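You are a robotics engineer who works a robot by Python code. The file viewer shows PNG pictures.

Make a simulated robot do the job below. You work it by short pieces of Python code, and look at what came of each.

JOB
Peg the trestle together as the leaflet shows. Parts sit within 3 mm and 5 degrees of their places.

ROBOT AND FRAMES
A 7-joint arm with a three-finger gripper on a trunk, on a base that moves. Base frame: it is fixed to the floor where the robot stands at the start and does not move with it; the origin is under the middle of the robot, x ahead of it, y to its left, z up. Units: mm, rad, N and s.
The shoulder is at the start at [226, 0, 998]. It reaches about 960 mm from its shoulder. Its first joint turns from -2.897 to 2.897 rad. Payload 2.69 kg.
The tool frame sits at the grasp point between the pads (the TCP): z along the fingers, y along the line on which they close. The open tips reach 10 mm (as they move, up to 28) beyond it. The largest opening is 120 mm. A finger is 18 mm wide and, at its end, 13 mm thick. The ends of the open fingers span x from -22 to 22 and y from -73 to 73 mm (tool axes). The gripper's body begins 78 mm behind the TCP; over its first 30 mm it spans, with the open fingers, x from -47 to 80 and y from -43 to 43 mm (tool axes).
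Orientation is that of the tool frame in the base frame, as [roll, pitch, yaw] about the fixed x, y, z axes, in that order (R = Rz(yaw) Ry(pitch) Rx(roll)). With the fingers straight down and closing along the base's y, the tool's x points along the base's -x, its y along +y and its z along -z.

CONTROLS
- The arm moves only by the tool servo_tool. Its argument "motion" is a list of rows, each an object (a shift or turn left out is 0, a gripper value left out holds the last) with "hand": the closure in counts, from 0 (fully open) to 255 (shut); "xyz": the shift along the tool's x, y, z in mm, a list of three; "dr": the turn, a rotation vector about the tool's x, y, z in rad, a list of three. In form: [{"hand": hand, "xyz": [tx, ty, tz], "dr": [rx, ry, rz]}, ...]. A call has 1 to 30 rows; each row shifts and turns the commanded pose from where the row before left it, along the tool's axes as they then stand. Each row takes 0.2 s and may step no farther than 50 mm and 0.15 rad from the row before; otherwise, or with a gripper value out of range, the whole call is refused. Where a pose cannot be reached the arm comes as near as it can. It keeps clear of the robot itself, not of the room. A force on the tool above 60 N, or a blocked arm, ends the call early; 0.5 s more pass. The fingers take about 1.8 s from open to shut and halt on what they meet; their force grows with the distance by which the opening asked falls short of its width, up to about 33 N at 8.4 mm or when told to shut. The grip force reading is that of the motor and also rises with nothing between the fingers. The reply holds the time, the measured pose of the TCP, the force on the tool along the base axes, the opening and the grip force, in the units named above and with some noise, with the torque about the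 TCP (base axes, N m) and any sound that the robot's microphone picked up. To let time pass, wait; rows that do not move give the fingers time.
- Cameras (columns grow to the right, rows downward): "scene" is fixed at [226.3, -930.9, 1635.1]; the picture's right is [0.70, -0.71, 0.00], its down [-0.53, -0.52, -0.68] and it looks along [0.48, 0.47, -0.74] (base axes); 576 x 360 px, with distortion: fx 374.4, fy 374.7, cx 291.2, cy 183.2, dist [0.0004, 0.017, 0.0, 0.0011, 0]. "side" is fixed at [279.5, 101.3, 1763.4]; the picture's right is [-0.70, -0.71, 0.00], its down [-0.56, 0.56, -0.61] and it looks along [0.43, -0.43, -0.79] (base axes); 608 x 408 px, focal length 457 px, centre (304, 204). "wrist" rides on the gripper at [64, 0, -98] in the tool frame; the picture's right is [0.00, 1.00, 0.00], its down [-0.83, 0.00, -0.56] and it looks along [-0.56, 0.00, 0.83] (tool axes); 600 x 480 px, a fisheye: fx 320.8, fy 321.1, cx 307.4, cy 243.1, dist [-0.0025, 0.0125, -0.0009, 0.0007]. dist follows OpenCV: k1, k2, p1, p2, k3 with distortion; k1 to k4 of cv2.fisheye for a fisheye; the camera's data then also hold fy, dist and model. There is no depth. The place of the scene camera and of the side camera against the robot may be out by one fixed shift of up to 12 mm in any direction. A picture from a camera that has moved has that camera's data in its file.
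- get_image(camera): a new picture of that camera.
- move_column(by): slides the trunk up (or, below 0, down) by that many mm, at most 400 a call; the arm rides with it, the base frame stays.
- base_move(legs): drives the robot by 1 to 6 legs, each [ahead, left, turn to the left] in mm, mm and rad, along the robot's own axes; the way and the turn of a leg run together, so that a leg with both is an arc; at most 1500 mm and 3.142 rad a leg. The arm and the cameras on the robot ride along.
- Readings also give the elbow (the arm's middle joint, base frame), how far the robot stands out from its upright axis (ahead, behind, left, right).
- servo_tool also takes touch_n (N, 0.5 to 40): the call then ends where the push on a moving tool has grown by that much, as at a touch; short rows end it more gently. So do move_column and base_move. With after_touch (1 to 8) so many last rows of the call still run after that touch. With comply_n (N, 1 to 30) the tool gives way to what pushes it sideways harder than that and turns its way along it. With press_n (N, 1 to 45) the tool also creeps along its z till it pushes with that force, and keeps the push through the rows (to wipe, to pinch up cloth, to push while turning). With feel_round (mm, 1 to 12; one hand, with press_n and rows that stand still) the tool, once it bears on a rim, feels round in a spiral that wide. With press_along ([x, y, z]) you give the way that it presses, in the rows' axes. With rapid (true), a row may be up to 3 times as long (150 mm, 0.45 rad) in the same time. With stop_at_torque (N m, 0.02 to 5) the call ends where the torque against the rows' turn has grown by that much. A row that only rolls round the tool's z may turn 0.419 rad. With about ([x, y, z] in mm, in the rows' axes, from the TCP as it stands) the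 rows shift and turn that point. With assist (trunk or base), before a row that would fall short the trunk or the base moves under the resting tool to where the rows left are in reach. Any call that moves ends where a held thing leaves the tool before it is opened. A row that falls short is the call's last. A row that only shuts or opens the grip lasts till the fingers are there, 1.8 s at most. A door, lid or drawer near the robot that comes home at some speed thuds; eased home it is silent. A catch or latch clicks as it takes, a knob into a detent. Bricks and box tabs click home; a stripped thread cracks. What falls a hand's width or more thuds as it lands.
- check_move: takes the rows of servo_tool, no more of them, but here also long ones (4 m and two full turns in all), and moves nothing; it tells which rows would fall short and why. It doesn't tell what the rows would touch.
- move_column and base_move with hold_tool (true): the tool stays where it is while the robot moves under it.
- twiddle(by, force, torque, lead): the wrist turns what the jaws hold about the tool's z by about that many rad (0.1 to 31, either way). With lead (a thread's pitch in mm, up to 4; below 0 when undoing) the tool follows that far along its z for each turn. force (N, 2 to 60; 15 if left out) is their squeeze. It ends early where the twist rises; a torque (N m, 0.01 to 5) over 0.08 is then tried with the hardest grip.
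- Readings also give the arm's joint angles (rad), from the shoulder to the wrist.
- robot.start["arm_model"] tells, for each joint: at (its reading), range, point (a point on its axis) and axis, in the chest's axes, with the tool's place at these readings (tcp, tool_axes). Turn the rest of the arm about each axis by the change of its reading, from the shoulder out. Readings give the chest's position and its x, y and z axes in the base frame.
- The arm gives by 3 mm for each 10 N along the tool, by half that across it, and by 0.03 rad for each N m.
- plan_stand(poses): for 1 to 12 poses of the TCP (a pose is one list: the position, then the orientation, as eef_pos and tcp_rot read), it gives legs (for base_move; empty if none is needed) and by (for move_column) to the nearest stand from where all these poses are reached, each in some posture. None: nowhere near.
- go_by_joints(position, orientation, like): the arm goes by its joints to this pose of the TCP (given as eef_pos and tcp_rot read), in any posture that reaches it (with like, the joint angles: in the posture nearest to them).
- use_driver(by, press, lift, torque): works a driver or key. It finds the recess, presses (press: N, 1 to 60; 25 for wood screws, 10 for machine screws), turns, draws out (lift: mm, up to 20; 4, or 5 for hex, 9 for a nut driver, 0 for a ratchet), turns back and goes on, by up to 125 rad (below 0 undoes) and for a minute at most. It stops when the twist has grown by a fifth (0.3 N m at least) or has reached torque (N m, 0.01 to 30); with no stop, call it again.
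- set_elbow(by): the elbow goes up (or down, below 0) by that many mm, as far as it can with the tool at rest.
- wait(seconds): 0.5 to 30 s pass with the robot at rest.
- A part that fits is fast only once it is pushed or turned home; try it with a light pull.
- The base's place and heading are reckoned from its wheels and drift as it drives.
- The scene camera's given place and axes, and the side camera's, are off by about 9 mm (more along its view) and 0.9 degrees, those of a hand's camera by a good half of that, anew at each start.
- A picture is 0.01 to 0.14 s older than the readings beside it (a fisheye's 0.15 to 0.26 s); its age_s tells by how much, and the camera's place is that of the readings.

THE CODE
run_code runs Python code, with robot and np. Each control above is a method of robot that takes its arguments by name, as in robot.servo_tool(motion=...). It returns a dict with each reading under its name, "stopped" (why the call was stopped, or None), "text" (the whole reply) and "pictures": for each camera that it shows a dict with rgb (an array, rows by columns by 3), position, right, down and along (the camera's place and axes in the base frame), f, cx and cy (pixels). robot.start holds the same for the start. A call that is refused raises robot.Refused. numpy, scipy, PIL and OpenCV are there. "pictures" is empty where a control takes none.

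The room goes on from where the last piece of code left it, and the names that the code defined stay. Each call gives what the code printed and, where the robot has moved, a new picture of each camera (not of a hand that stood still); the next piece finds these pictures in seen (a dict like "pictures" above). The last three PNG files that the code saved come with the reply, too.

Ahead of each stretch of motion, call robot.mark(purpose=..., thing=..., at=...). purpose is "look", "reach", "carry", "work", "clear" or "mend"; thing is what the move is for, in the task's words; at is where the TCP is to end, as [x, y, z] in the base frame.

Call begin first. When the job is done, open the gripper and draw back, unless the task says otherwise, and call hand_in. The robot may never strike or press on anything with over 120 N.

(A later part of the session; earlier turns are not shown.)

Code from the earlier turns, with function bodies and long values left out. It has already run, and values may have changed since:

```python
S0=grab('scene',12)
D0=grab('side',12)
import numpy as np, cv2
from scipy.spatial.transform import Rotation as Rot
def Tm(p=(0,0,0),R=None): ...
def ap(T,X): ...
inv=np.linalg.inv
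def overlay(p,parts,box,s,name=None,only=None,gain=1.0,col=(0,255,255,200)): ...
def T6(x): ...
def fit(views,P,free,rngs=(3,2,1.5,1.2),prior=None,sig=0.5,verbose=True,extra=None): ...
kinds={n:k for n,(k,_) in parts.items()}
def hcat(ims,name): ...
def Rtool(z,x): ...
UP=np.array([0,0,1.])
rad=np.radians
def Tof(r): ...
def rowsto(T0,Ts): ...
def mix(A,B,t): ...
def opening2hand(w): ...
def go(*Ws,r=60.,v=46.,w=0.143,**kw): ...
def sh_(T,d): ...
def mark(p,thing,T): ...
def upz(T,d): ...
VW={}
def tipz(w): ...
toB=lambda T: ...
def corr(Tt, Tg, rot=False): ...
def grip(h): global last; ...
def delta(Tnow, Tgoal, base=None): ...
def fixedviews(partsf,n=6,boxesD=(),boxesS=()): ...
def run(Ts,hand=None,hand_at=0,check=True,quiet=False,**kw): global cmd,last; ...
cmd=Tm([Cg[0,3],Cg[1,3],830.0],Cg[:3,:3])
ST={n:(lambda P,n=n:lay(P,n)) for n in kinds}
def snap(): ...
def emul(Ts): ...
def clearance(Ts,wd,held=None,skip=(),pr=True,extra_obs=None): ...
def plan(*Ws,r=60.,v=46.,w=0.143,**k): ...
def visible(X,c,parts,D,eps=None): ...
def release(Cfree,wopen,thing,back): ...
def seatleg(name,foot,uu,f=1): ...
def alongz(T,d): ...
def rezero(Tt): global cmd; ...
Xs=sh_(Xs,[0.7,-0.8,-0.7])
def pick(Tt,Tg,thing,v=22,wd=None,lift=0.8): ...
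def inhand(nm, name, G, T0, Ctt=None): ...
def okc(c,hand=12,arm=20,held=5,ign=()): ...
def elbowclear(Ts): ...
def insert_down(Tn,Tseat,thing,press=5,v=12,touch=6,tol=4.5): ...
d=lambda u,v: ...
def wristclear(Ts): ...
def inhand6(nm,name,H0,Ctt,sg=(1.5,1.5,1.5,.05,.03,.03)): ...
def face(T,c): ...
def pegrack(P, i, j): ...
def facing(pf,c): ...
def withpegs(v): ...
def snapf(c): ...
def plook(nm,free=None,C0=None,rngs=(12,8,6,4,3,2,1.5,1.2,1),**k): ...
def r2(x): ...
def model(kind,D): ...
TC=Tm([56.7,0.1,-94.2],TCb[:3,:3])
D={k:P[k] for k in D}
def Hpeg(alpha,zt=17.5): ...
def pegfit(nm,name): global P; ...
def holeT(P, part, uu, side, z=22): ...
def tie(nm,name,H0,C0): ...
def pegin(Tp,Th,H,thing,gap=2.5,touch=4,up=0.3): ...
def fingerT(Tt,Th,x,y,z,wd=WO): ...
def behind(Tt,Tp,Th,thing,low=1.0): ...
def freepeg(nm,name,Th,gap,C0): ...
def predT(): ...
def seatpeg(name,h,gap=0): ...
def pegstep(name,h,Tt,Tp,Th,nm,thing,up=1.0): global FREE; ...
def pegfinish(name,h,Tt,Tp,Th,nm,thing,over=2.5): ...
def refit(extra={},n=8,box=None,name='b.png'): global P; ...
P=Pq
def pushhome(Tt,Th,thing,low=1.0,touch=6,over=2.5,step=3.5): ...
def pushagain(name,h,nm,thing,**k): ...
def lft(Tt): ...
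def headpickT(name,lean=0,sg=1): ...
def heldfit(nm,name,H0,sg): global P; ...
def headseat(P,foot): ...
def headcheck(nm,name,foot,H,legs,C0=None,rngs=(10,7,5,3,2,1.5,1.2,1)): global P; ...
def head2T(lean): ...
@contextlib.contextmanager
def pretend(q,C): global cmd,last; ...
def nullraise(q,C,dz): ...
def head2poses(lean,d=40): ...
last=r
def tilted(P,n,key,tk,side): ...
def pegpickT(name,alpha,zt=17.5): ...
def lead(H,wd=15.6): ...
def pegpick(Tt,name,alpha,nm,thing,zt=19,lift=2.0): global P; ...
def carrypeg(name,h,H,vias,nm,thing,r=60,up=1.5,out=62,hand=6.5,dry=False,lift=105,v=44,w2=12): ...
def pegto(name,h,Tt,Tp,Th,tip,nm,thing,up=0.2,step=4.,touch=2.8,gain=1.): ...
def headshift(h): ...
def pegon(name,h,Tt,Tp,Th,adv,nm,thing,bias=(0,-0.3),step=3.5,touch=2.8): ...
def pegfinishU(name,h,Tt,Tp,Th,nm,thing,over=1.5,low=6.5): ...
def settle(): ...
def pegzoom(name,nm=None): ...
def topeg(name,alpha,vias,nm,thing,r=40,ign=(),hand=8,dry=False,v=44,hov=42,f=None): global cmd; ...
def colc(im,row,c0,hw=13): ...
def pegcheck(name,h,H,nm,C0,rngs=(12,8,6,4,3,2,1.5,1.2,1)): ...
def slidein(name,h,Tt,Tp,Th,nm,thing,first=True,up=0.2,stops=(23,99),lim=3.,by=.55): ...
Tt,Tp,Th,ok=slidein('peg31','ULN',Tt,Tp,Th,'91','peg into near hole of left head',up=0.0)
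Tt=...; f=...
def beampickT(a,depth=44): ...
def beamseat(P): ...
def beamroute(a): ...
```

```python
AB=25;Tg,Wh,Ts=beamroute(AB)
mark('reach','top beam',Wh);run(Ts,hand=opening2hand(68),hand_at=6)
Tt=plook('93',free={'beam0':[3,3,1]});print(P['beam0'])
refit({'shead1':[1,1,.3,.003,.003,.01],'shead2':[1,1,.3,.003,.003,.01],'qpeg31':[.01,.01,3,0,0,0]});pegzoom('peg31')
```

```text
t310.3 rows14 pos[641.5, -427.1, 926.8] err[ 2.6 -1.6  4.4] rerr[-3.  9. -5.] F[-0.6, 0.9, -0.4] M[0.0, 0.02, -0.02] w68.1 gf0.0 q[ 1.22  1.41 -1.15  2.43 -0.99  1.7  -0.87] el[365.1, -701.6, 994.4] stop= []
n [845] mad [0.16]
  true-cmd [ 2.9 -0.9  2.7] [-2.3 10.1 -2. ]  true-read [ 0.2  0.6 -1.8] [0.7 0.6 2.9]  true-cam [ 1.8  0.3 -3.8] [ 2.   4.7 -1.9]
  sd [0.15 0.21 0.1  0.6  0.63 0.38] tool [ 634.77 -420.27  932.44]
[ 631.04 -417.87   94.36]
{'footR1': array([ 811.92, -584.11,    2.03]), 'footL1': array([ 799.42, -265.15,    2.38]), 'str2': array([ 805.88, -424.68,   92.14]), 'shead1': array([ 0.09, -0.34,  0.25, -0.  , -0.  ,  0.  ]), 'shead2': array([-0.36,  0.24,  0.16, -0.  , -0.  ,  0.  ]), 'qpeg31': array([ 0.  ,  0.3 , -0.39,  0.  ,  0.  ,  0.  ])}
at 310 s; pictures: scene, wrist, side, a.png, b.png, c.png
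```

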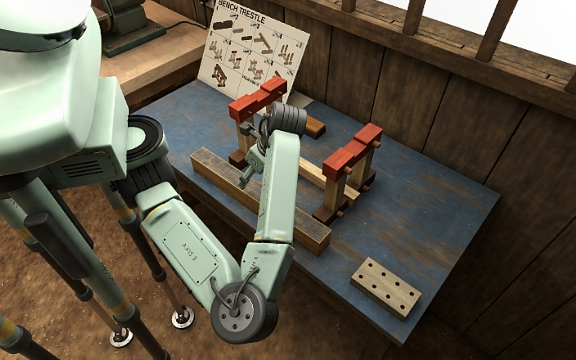

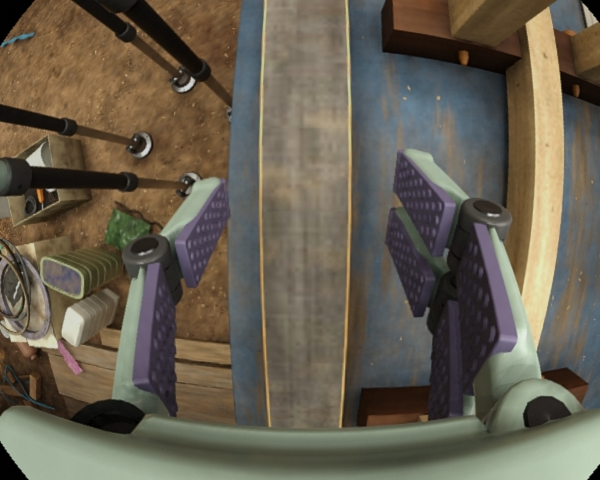

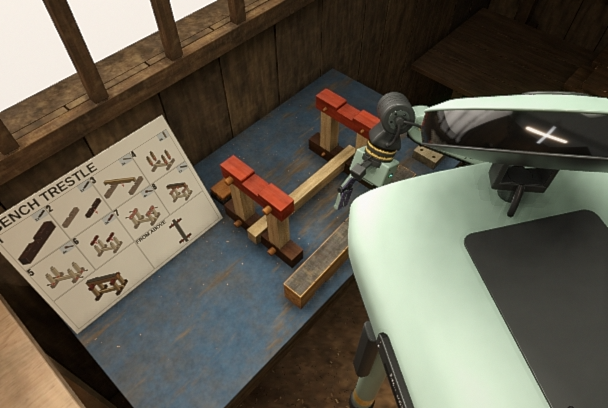

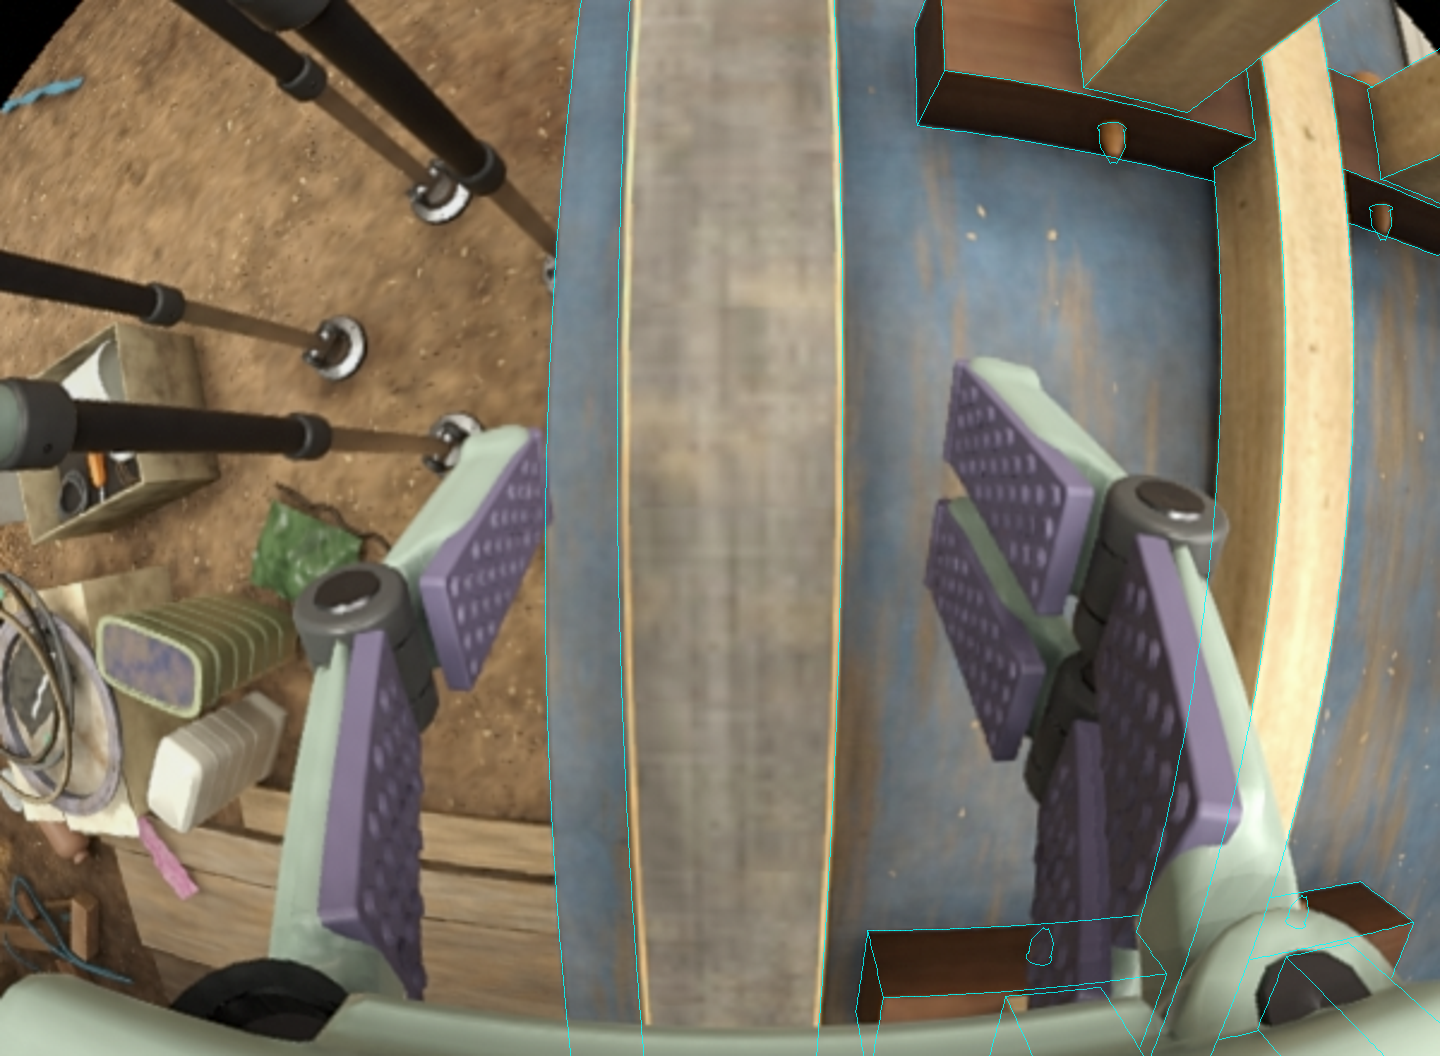

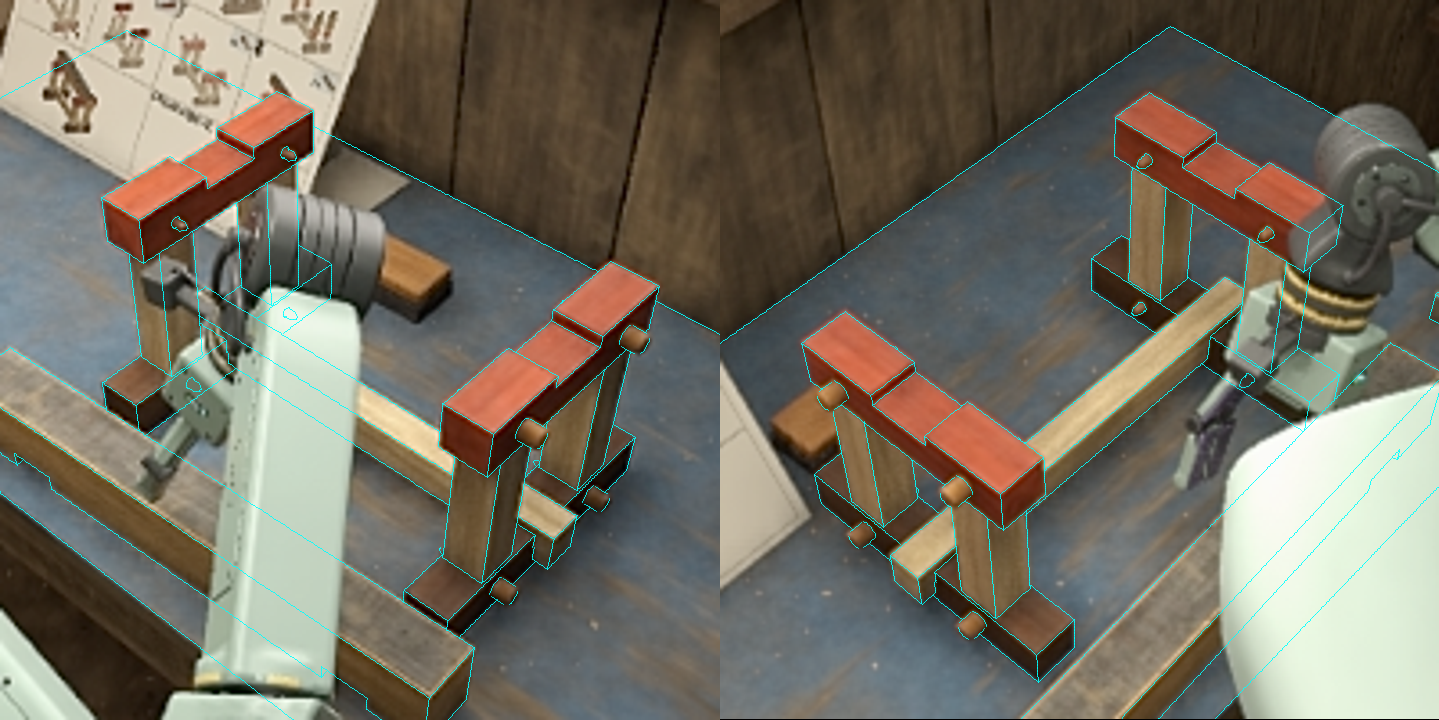

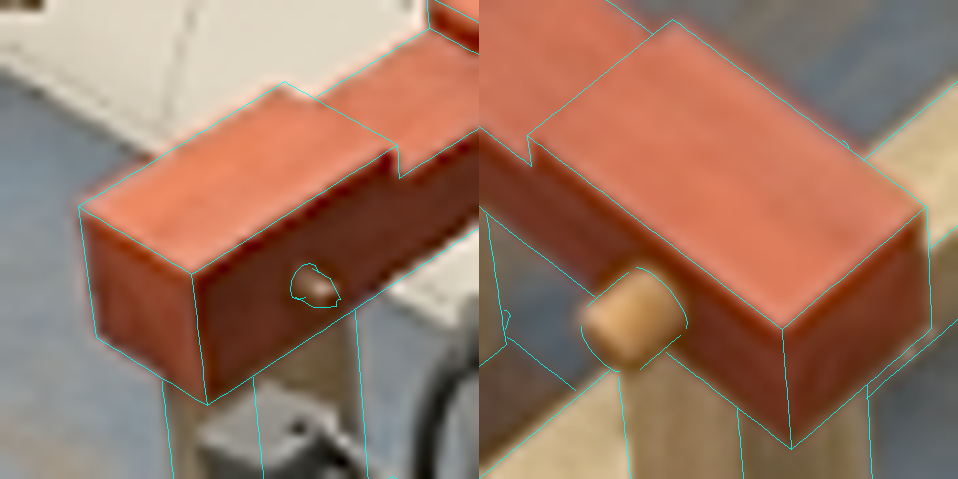

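```python
P['qpeg31'][2]=0
vs=[]
for n in('36','37','54','56','69','70','71','76','85','90','92b','93'):
    v=dict(VW[n]);v['use']=['beam'];vs.append(v)
Pq=fit(vs,P,{'beam0':[1,1,.3],'bW':1.5,'bH':1,'bL':1,'bS':1,'bNW':1,'bND':1},rngs=(2.5,2,1.5,1,1),verbose=True)
print({k:(np.round(Pq[k],2),np.round(fit.sd[k],2)) for k in('beam0','bW','bH','bL','bS','bNW','bND')})
for k in('bW','bH'):P[k]=Pq[k];D[k]=float(Pq[k])
P['beam0']=Pq['beam0']
v=VW['70'];a=overlay(v['cam'](P),{'beam':ST['beam'](P)},(0,200,130,390),5,gain=1.5)
v=VW['54'];b=overlay(v['cam'](P),{'beam':ST['beam'](P)},(10,170,220,360),5,gain=1.5);hcat([a,b],'a.png')
```

```text
n [280, 219, 377, 390, 204, 193, 145, 217, 175, 246, 334, 135] mad [0.24, 0.34, 0.25, 0.22, 0.22, 0.18, 0.24, 0.33, 0.23, 0.24, 0.32, 0.41]
{'beam0': (array([ 631.97, -418.05,   94.32]), array([0.02, 0.02, 0.01])), 'bW': (np.float64(50.32), array([0.03])), 'bH': (np.float64(63.96), array([0.02])), 'bL': (np.float64(460.26), array([0.04])), 'bS': (np.float64(320.65), array([0.2])), 'bNW': (np.float64(41.16), array([0.19])), 'bND': (np.float64(12.57), array([0.07]))}
at 310 s; pictures: a.png
```

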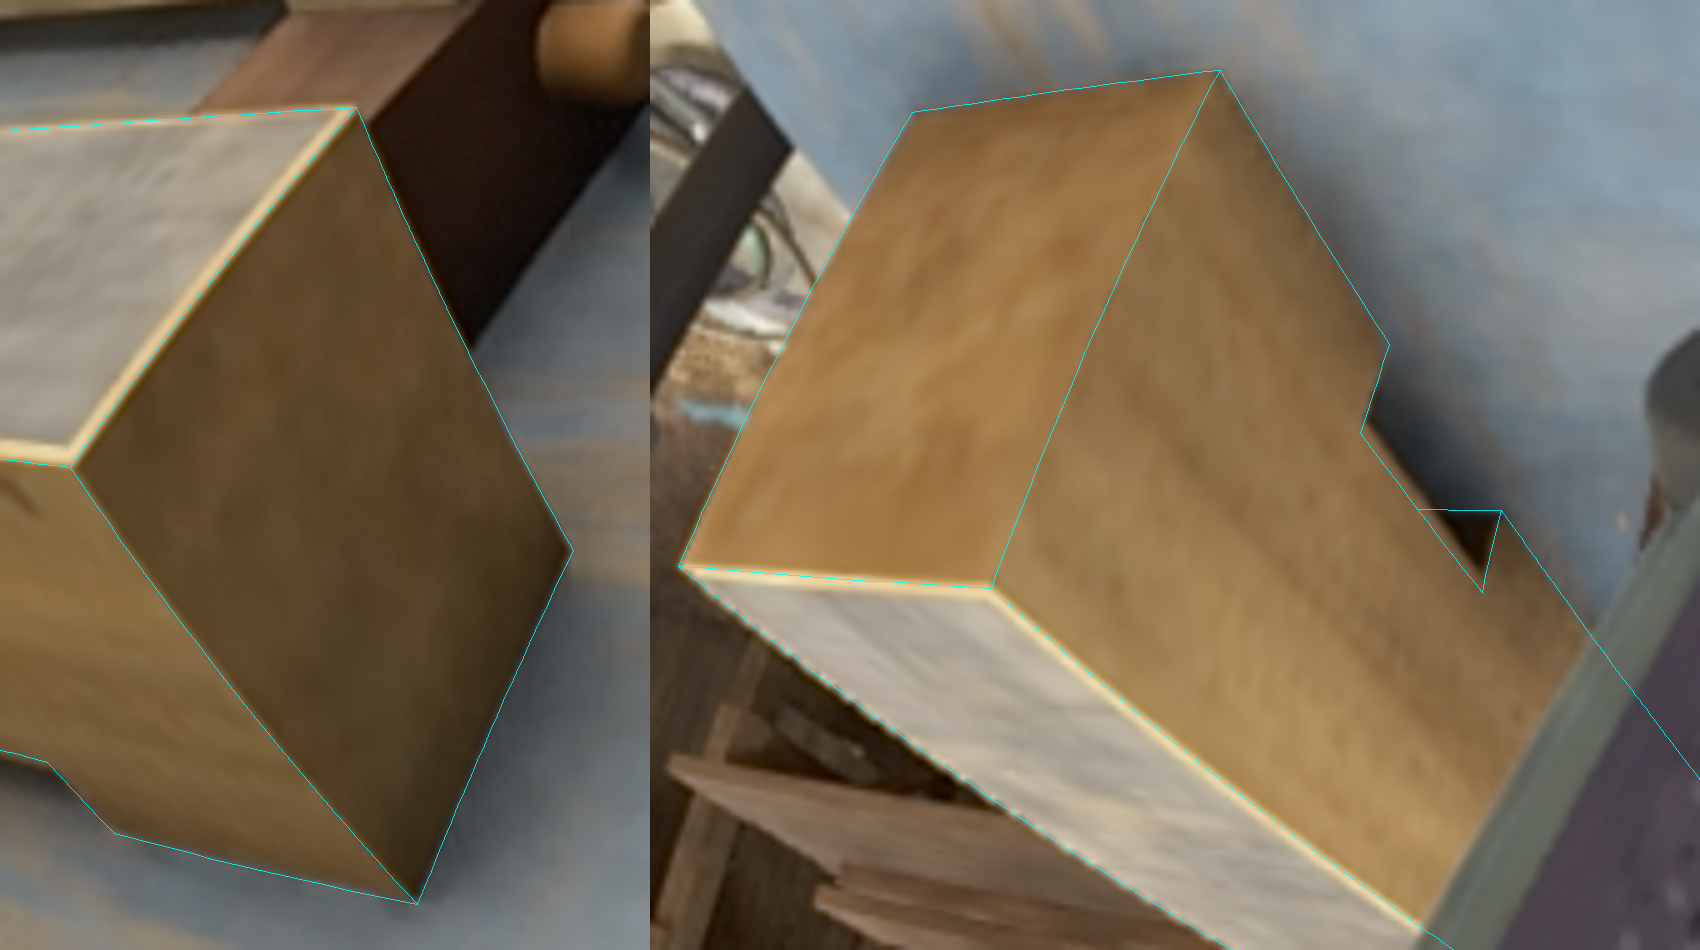

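```python
P['bND']=12.3
Tt=plook('94',C0=predT(),free={'beam0':[1,1,.5]})
Tg=beampickT(AB)
print(P['beam0'],Tt[:3,3].round(1),Tg[:3,3].round(1),delta(Tt,Tg))
```

```text
n [877] mad [0.17]
  true-cmd [ 3.  -1.   2.8] [-2.1 10.8 -1.7]  true-read [ 0.4  0.5 -1.7] [0.9 1.4 3.2]  true-cam [ 2.   0.1 -3.7] [ 2.3  5.4 -1.7]
  sd [0.15 0.21 0.1  0.6  0.62 0.4 ] tool [ 634.9  -420.38  932.54]
[ 631.76 -418.06   94.37] [ 634.9 -420.4  932.5] [ 631.9 -419.6  849.9] [[  -0.06    1.     -0.02  635.92]
 [   0.9     0.06    0.42 -424.71]
 [   0.42    0.01   -0.91  839.7 ]
 [   0.      0.      0.      1.  ]]
at 310 s; pictures: a.png
```

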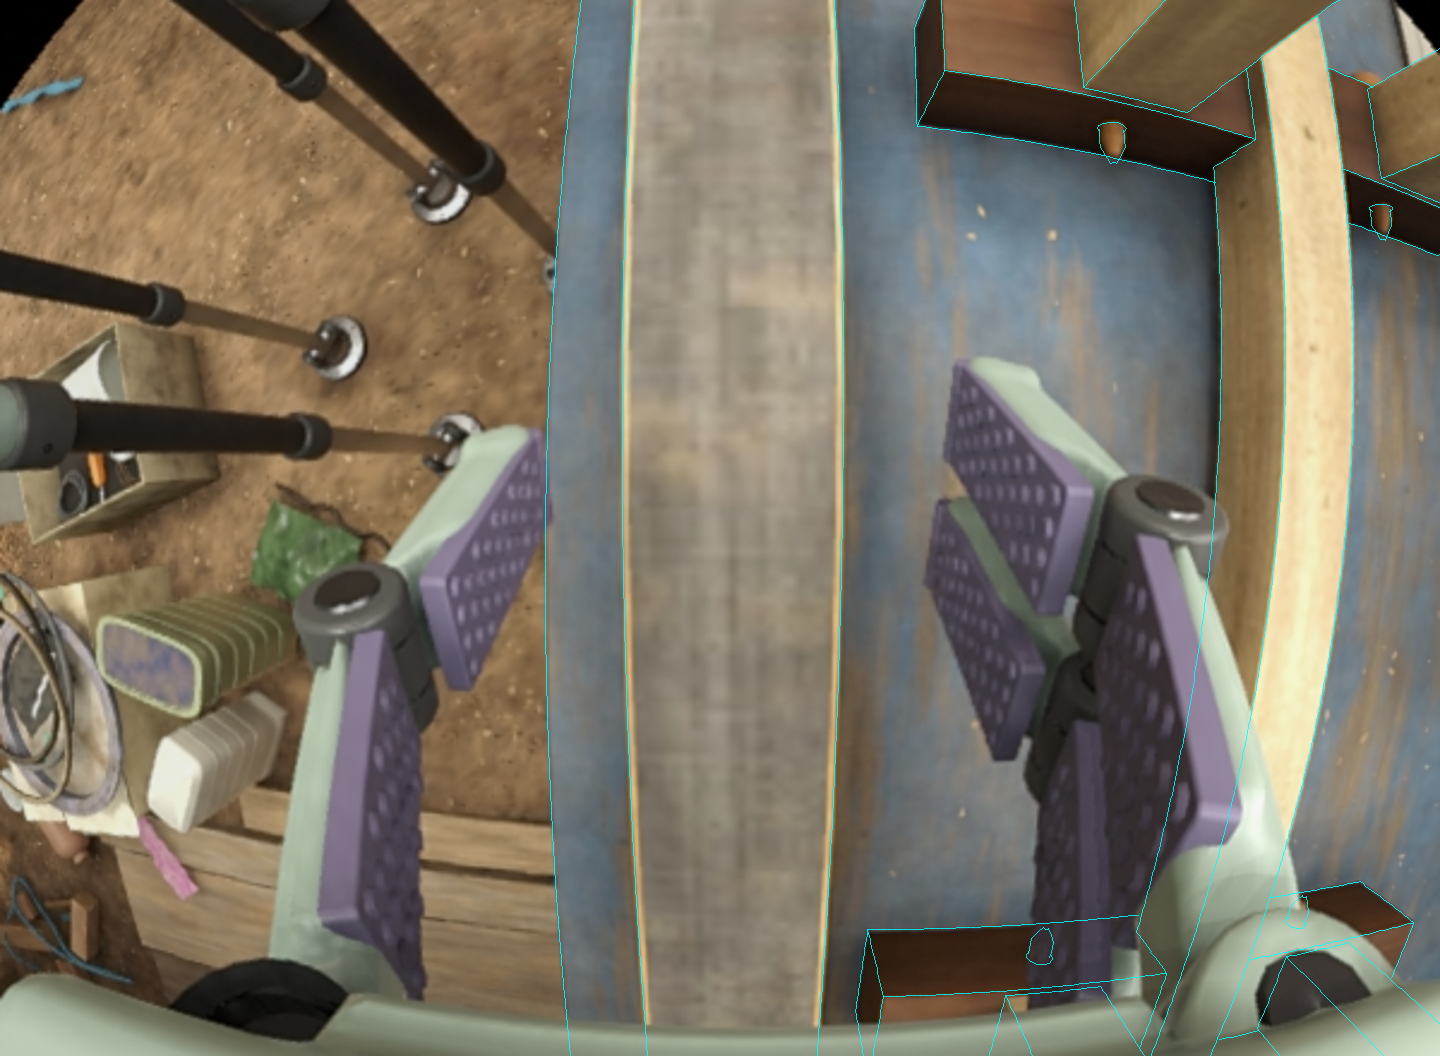

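```python
Cg=upz(corr(Tt,Tg,rot=True),1.5)
mark('reach','top beam',Cg)
r=go(upz(Cg,45),Cg,r=20,v=24,touch_n=8)
print(r['stopped'])
Tt=plook('95',C0=predT())
print((inv(Tg)@Tt)[:3,3].round(2),Rot.from_matrix((inv(Tg)@Tt)[:3,:3]).as_rotvec()*1e3)
```

```text
t313.9 rows6 pos[637.0, -425.8, 845.1] err[ 1.1 -1.1  3.9] rerr[ 3. 10. -3.] F[0.6, 0.3, -0.1] M[0.03, 0.0, 0.02] w68.1 gf0.0 q[ 1.3   1.28 -1.4   2.49 -1.24  1.66 -0.96] el[338.3, -685.1, 942.3] stop= []
None
n [295] mad [0.14]
  true-cmd [ 2.4 -0.9  4.7] [-0.1 12.4 -2.6]  true-read [1.3 0.2 0.8] [-2.8  2.6  0.4]  true-cam [ 1.9 -0.9  0.6] [-2.6  5.2 -2.8]
  sd [0.06 0.21 0.08 0.71 0.47 0.5 ] tool [ 631.32 -419.43  853.32]
[ 1.63 -0.54 -3.01] [0.89 2.11 1.39]
at 314 s; pictures: scene, wrist, side, a.png
```

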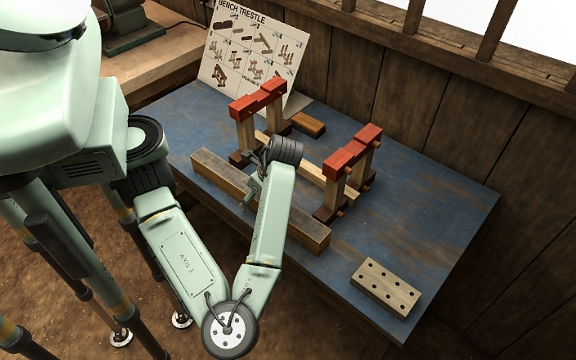

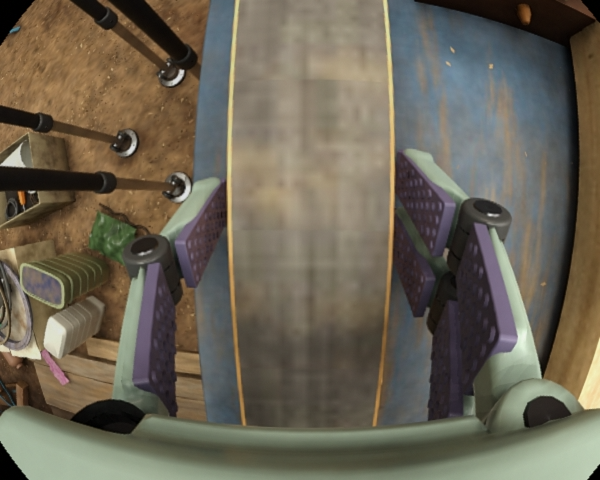

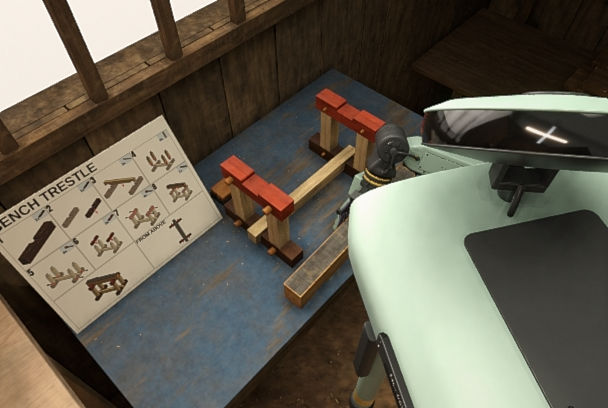

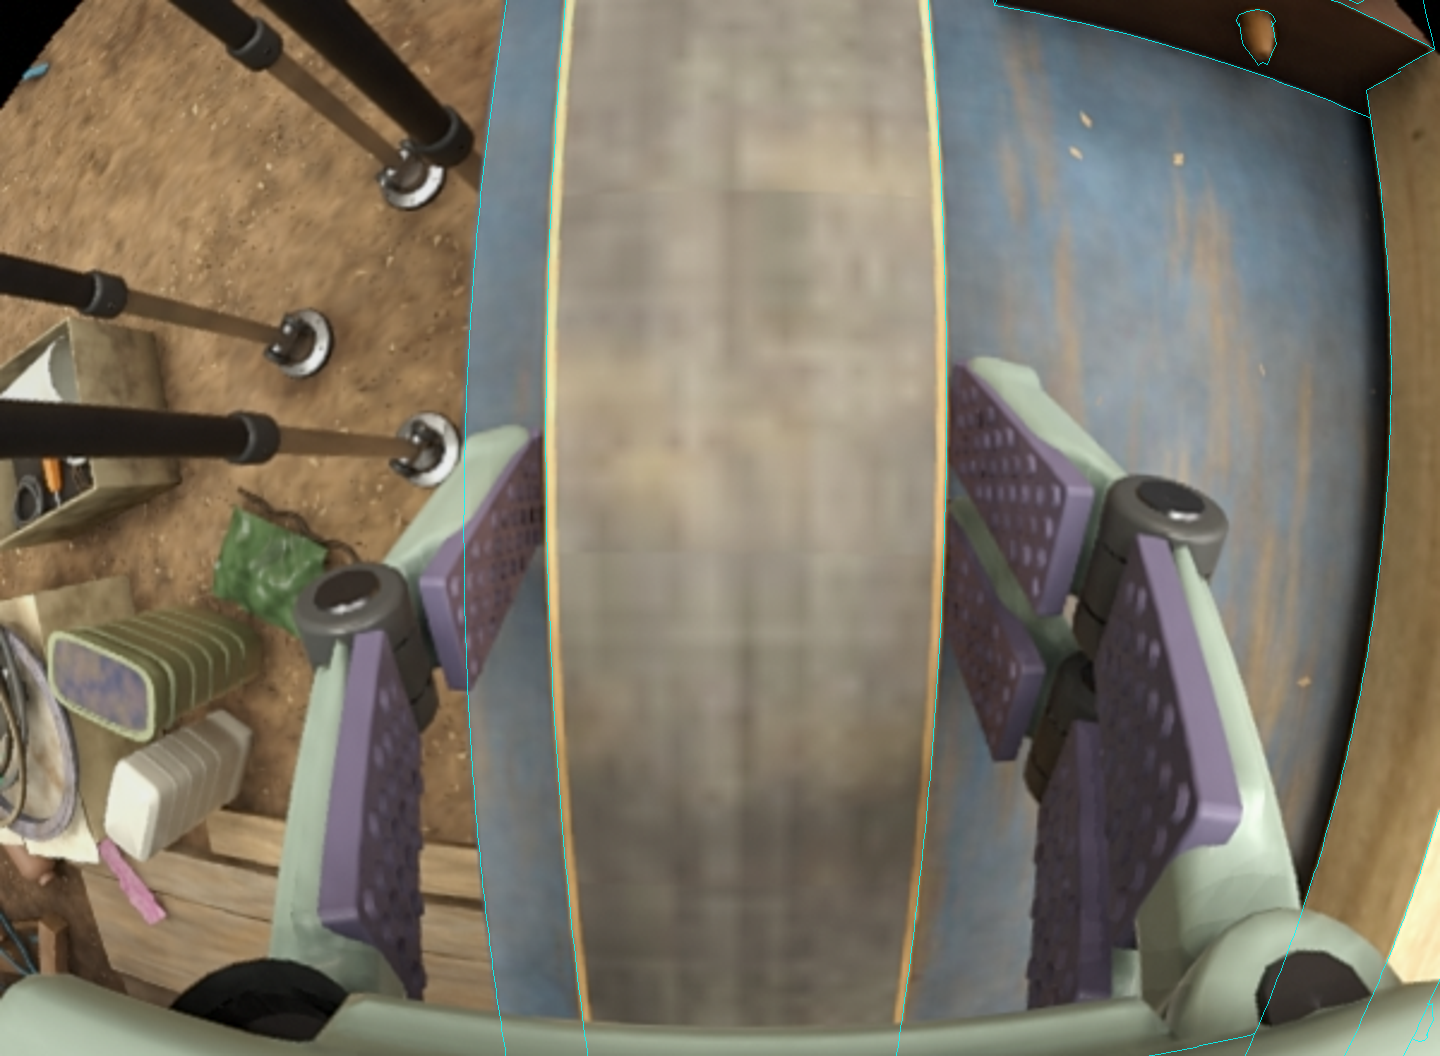

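```python
r=grip(255)
Tt=plook('96',C0=predT(),free={'beam0':[1,.5,.4]})
print(P['beam0'])
Hb=inv(Tt)@ST['beam'](P)[1];print(Hb.round(3))
```

```text
t315.2 rowsNone pos[636.9, -426.2, 845.3] err[ 1.  -1.5  4.1] rerr[ 3.  8. -4.] F[1.2, 0.9, 1.1] M[0.01, 0.18, 0.06] w50.1 gf32.1 q[ 1.31  1.28 -1.4   2.49 -1.24  1.66 -0.96] el[335.9, -685.5, 938.6] stop= ['mean force: [0.31, -0.02, 0.05]']
n [267] mad [0.13]
  true-cmd [ 1.7 -1.4  2.2] [ 0.2  9.3 -3.5]  true-read [ 0.7  0.1 -1.9] [-2.6  1.4  0.4]  true-cam [ 1.3 -0.9 -1.9] [-1.8  3.5 -3.2]
  sd [0.43 0.45 0.09 1.22 1.35 1.38] tool [ 630.63 -419.95  850.87]
[ 631.01 -418.08   94.37]
[[  0.91  -0.     0.42 -17.96]
 [ -0.    -1.     0.     0.45]
 [  0.42  -0.    -0.91  42.62]
 [  0.     0.     0.     1.  ]]
at 315 s; pictures: scene, wrist, side, a.png
```

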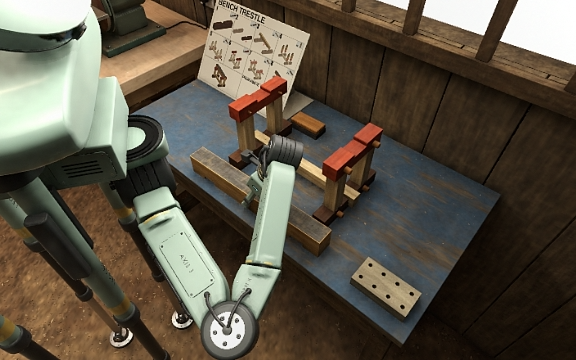

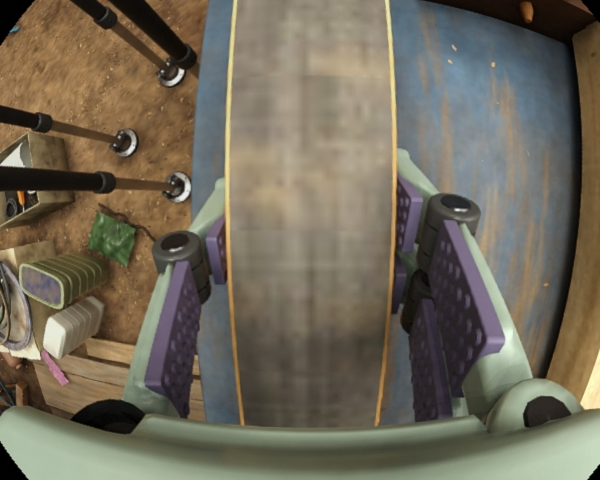

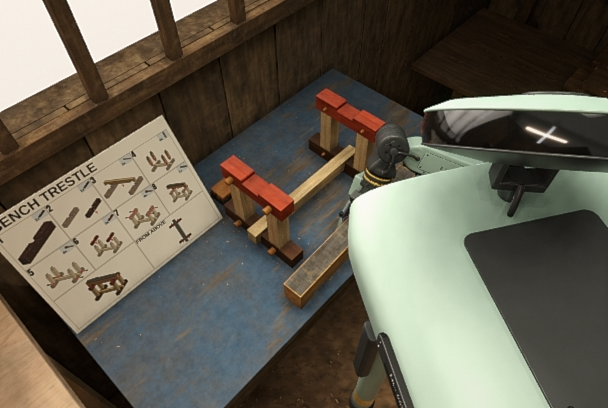

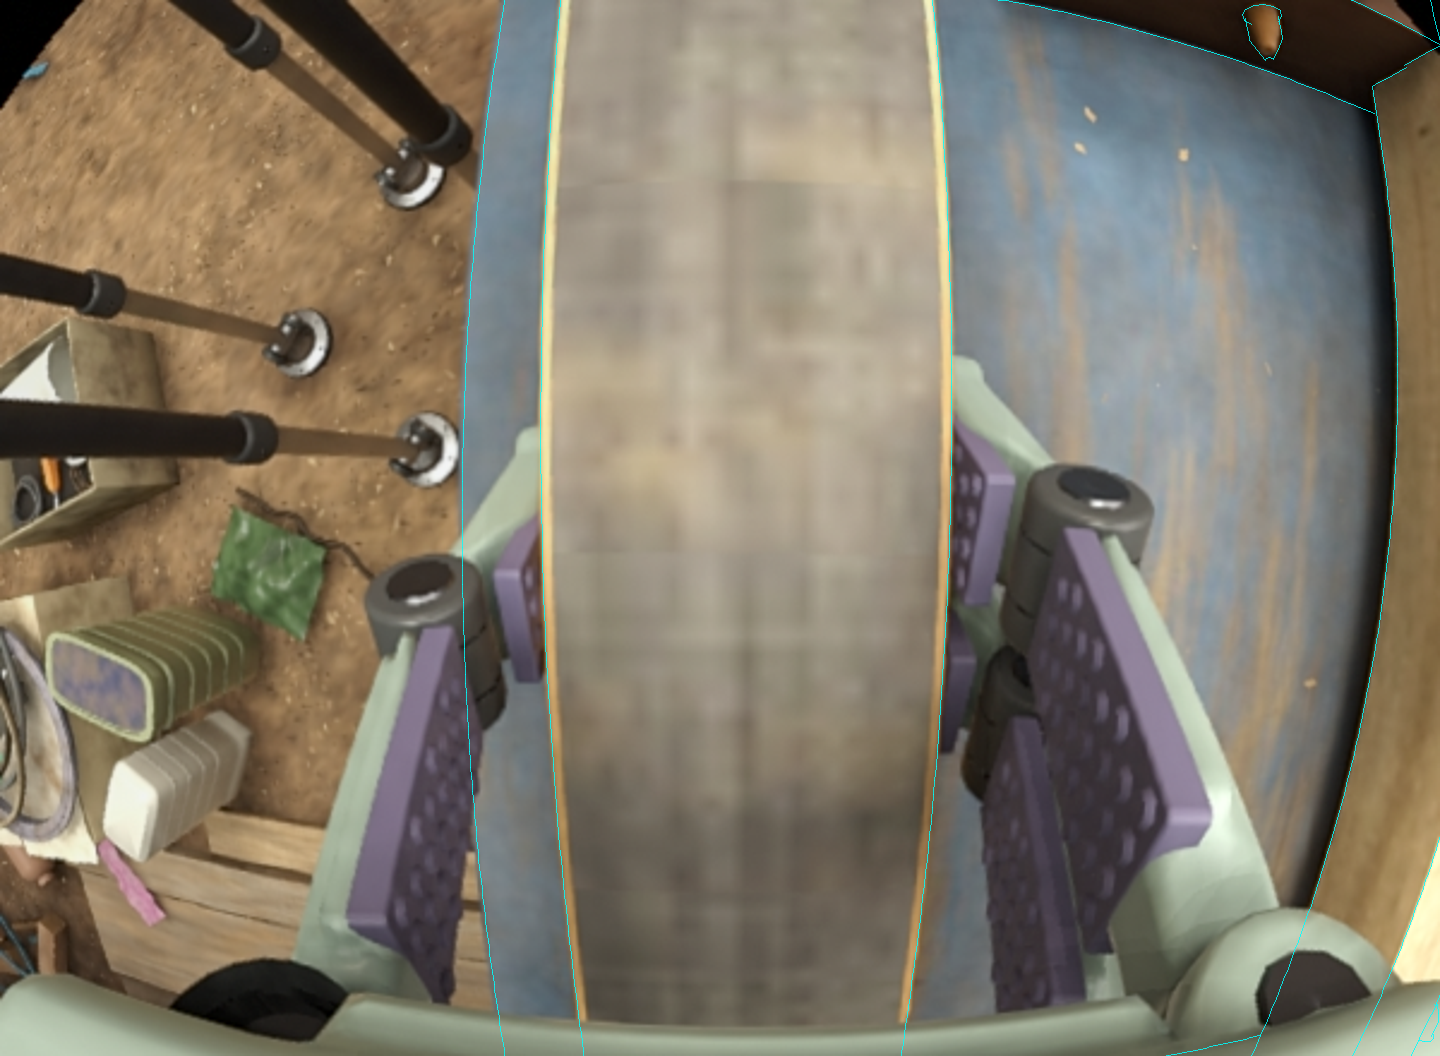

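```python
def beamseat(P):
    a=ST['head1'](P)[1];b=ST['head2'](P)[1];pa=ap(a,[0,0,17.7]);pb=ap(b,[0,0,17.7]);x=(pa-pb)/np.linalg.norm(pa-pb)
    y=np.cross(UP,x);y/=np.linalg.norm(y);return Tm((pa+pb)/2,np.c_[x,y,np.cross(x,y)])
Tb=beamseat(P);print(Tb.round(3),P['ZT'])
print([ (n,ST[n](P)[1][:3,3].round(1), ap(ST[n](P)[1],[0,0,40]).round(1)) for n in('head1','head2')])
Wp=toB(upz(Tb,22+14)@inv(Hb))
Wp=Tm(Wp[:3,3]-np.array([1.5,-1,-1]),Rot.from_rotvec([0,-.009,.003]).as_matrix()@Wp[:3,:3])
print(Wp.round(3))
Ts=plan(upz(cmd,245),upz(Wp,14),Wp,r=25,v=40)
print(len(Ts));print(np.array([T[:3,3] for T in Ts]).round(0))
print(robot.check_move(motion=rowsto(cmd,Ts))['text'])
```

```text
[[  -0.04   -1.      0.    805.52]
 [   1.     -0.04   -0.   -424.67]
 [   0.      0.      1.    992.56]
 [   0.      0.      0.      1.  ]] 804.6596923603411
[('head1', array([ 799.5, -265.5,  974.9]), array([ 799.5, -265.5, 1014.9])), ('head2', array([ 811.5, -583.9,  974.8]), array([ 811.5, -583.8, 1014.8]))]
[[  -0.03    1.     -0.    810.42]
 [   0.91    0.03    0.42 -434.27]
 [   0.42    0.01   -0.91 1068.35]
 [   0.      0.      0.      1.  ]]
13
[[ 636. -425.  853.]
 [ 636. -425.  881.]
 [ 636. -425.  920.]
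 [ 636. -425.  959.]
 [ 636. -425.  999.]
 [ 636. -425. 1039.]
 [ 640. -425. 1078.]
 [ 677. -427. 1085.]
 [ 717. -429. 1084.]
 [ 756. -431. 1084.]
 [ 789. -433. 1083.]
 [ 808. -434. 1076.]
 [ 810. -434. 1068.]]
every row is in reach
at 315 s; pictures: scene, wrist, side
```

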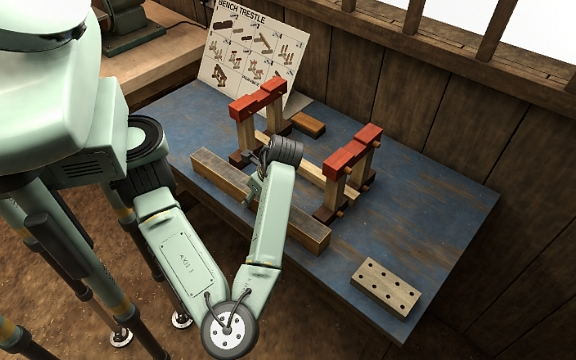

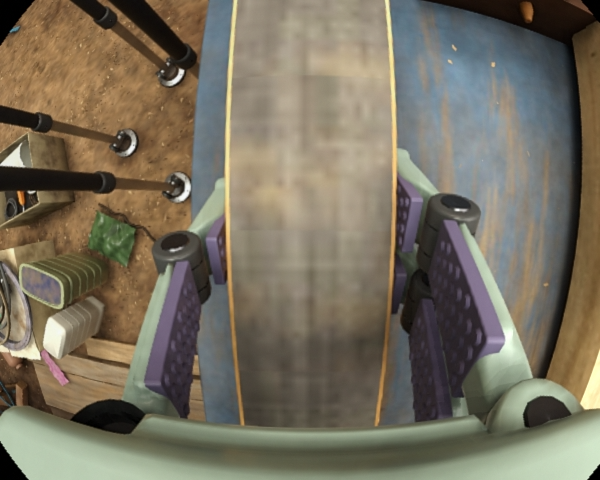

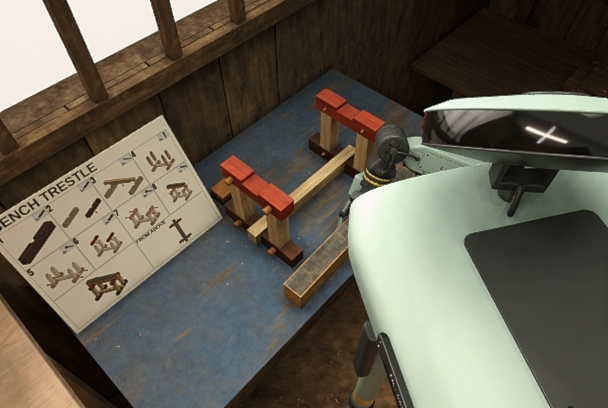

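```python
Ts=plan(upz(cmd,252),upz(Wp,22),Wp,r=28,v=34)
res=clearance(Ts,50,held=('beam',Hb),skip=('pegs','beam'))
bad={k:v for k,v in res.items() if v[0]<8 and not k.endswith('bench') and not k.endswith('table')}
print(bad)
if not bad:
    mark('carry','top beam',toB(Tb@inv(Hb)))
    r=run(Ts)
```

```text
rows 16 {'held-table': (2.3, 0), 'held-head1': (14.4, 15), 'held-head2': (14.5, 15), 'hand-table': (16.6, 0), 'held-footR': (22.4, 0)} lim [1.56 0.35 1.19 0.07 1.64 0.23 2.05] qend [ 0.79  1.79 -1.1   1.79 -0.86  1.72 -0.94]
{}
t318.8 rows16 pos[813.6, -435.0, 1071.8] err[ 3.2 -0.7  3.4] rerr[-5.  4. -1.] F[0.2, -0.1, -9.2] M[-0.06, 0.0, -0.04] w50.1 gf33.0 q[ 0.76  1.76 -1.07  1.76 -0.88  1.76 -0.92] el[525.4, -677.7, 1119.4] stop= []
at 319 s; pictures: scene, wrist, side
```

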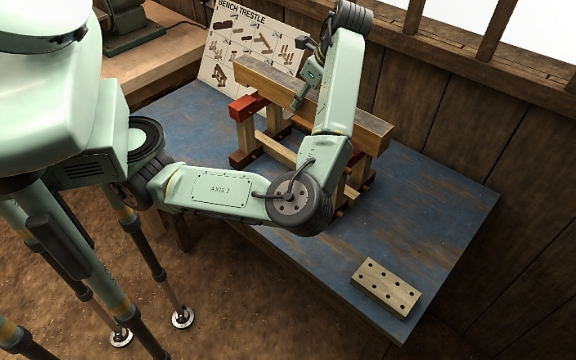

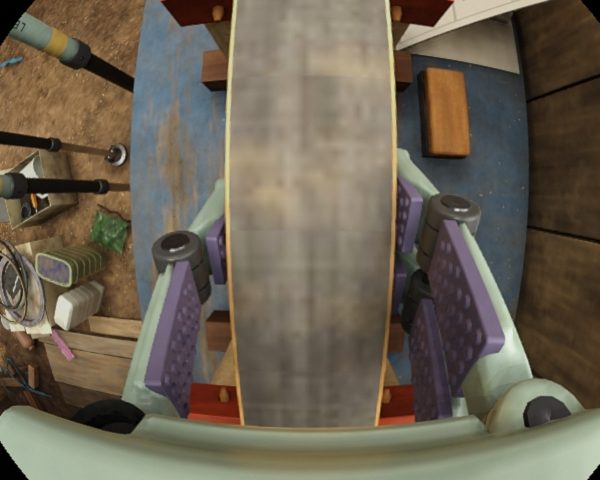

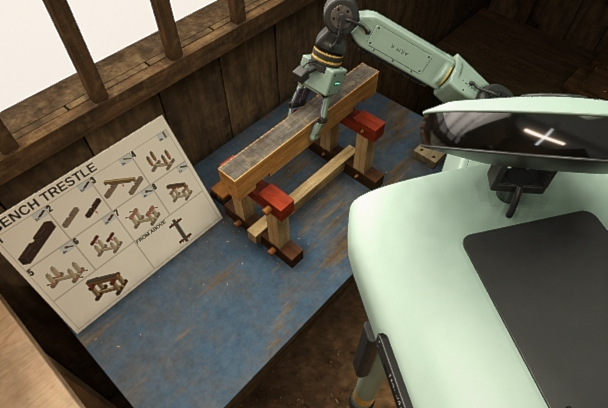

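```python
def beamcheck(nm,H,C0=None,rngs=(10,7,5,3,2,1.5,1.2,1)):
    global P
    name='beam';key='h'+nm;P[key]=np.zeros(6);P['v'+nm]=np.zeros(6);C0=Xs@cmd@TC if C0 is None else C0;Hc=inv(TC)@H
    ST[name]=lambda P:('beam',C0@T6(P['v'+nm])@Hc@T6(P[key]))
    Tt=plook(nm,C0=C0,free={key:[.1,.3,.5,.003,.005,.003]},rngs=rngs);print('slip',P[key]*[1,1,1,1e3,1e3,1e3])
    Tw=ST[name](P)[1];Tseat=beamseat(P)
    def rep(T):
        E=inv(Tseat)@T;return np.r_[E[:3,3],Rot.from_matrix(E[:3,:3]).as_rotvec()*1e3].round(1),[ap(E,[s*160,0,0]).round(1) for s in(1,-1)]
    print('wrist',rep(Tw))
    pf=snap();fS,fD=fixedviews(pf,n=8);fS['parts']=facing(pf,S0['position']);fD['parts']=facing(pf,D0['position'])
    Pq=fit([fS,fD],P,{key:[3,3,3,.02,.02,.02]},rngs=(3,2,1.5,1,1),verbose=False);Tq=ST[name](Pq)[1];print('fixed',rep(Tq),fit.sd[key]*[1,1,1,1e3,1e3,1e3])
    overlay(fS['cam'](P),fS['parts'](Pq),(215,40,415,200),7,'b.png',gain=1.3)
    overlay(fD['cam'](P),fD['parts'](Pq),(200,50,410,240),6.5,'c.png',gain=1.3)
    beamcheck.f=(fS,fD)
    return Tt,Tw,Tq,Pq
print(kinds['beam'])
Tt,Tw,Tq,Pq=beamcheck('97',Hb,C0=Xs@Tof(last)@TC)
```

```text
beam
n [634] mad [0.25]
  true-cmd [ 3.7 -2.   2.7] [-6.2  1.8  0.2]  true-read [ 0.5 -1.3 -0.8] [-1.5 -1.8  0.8]  true-cam [-0.7  0.7 -0.9] [-2.2  2.1 -1.8]
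  sd [0.14 0.19 0.07 0.63 0.48 0.27] tool [ 807.21 -427.55 1078.45]
slip [ 0.    0.    0.04 -0.   -1.09 -0.12]
wrist (array([-1.4, -2.4, 39.7, -7. ,  5.2,  3.2]), [array([158.6,  -1.9,  38.9]), array([-161.4,   -2.9,   40.5])])
fixed (array([ -2.1,  -3. ,  38.8, -17.4,   6.3,   1.6]), [array([157.9,  -2.7,  37.7]), array([-162. ,   -3.2,   39.8])]) [0.22 0.25 0.28 3.22 1.42 1.16]
at 319 s; pictures: a.png, b.png, c.png
```

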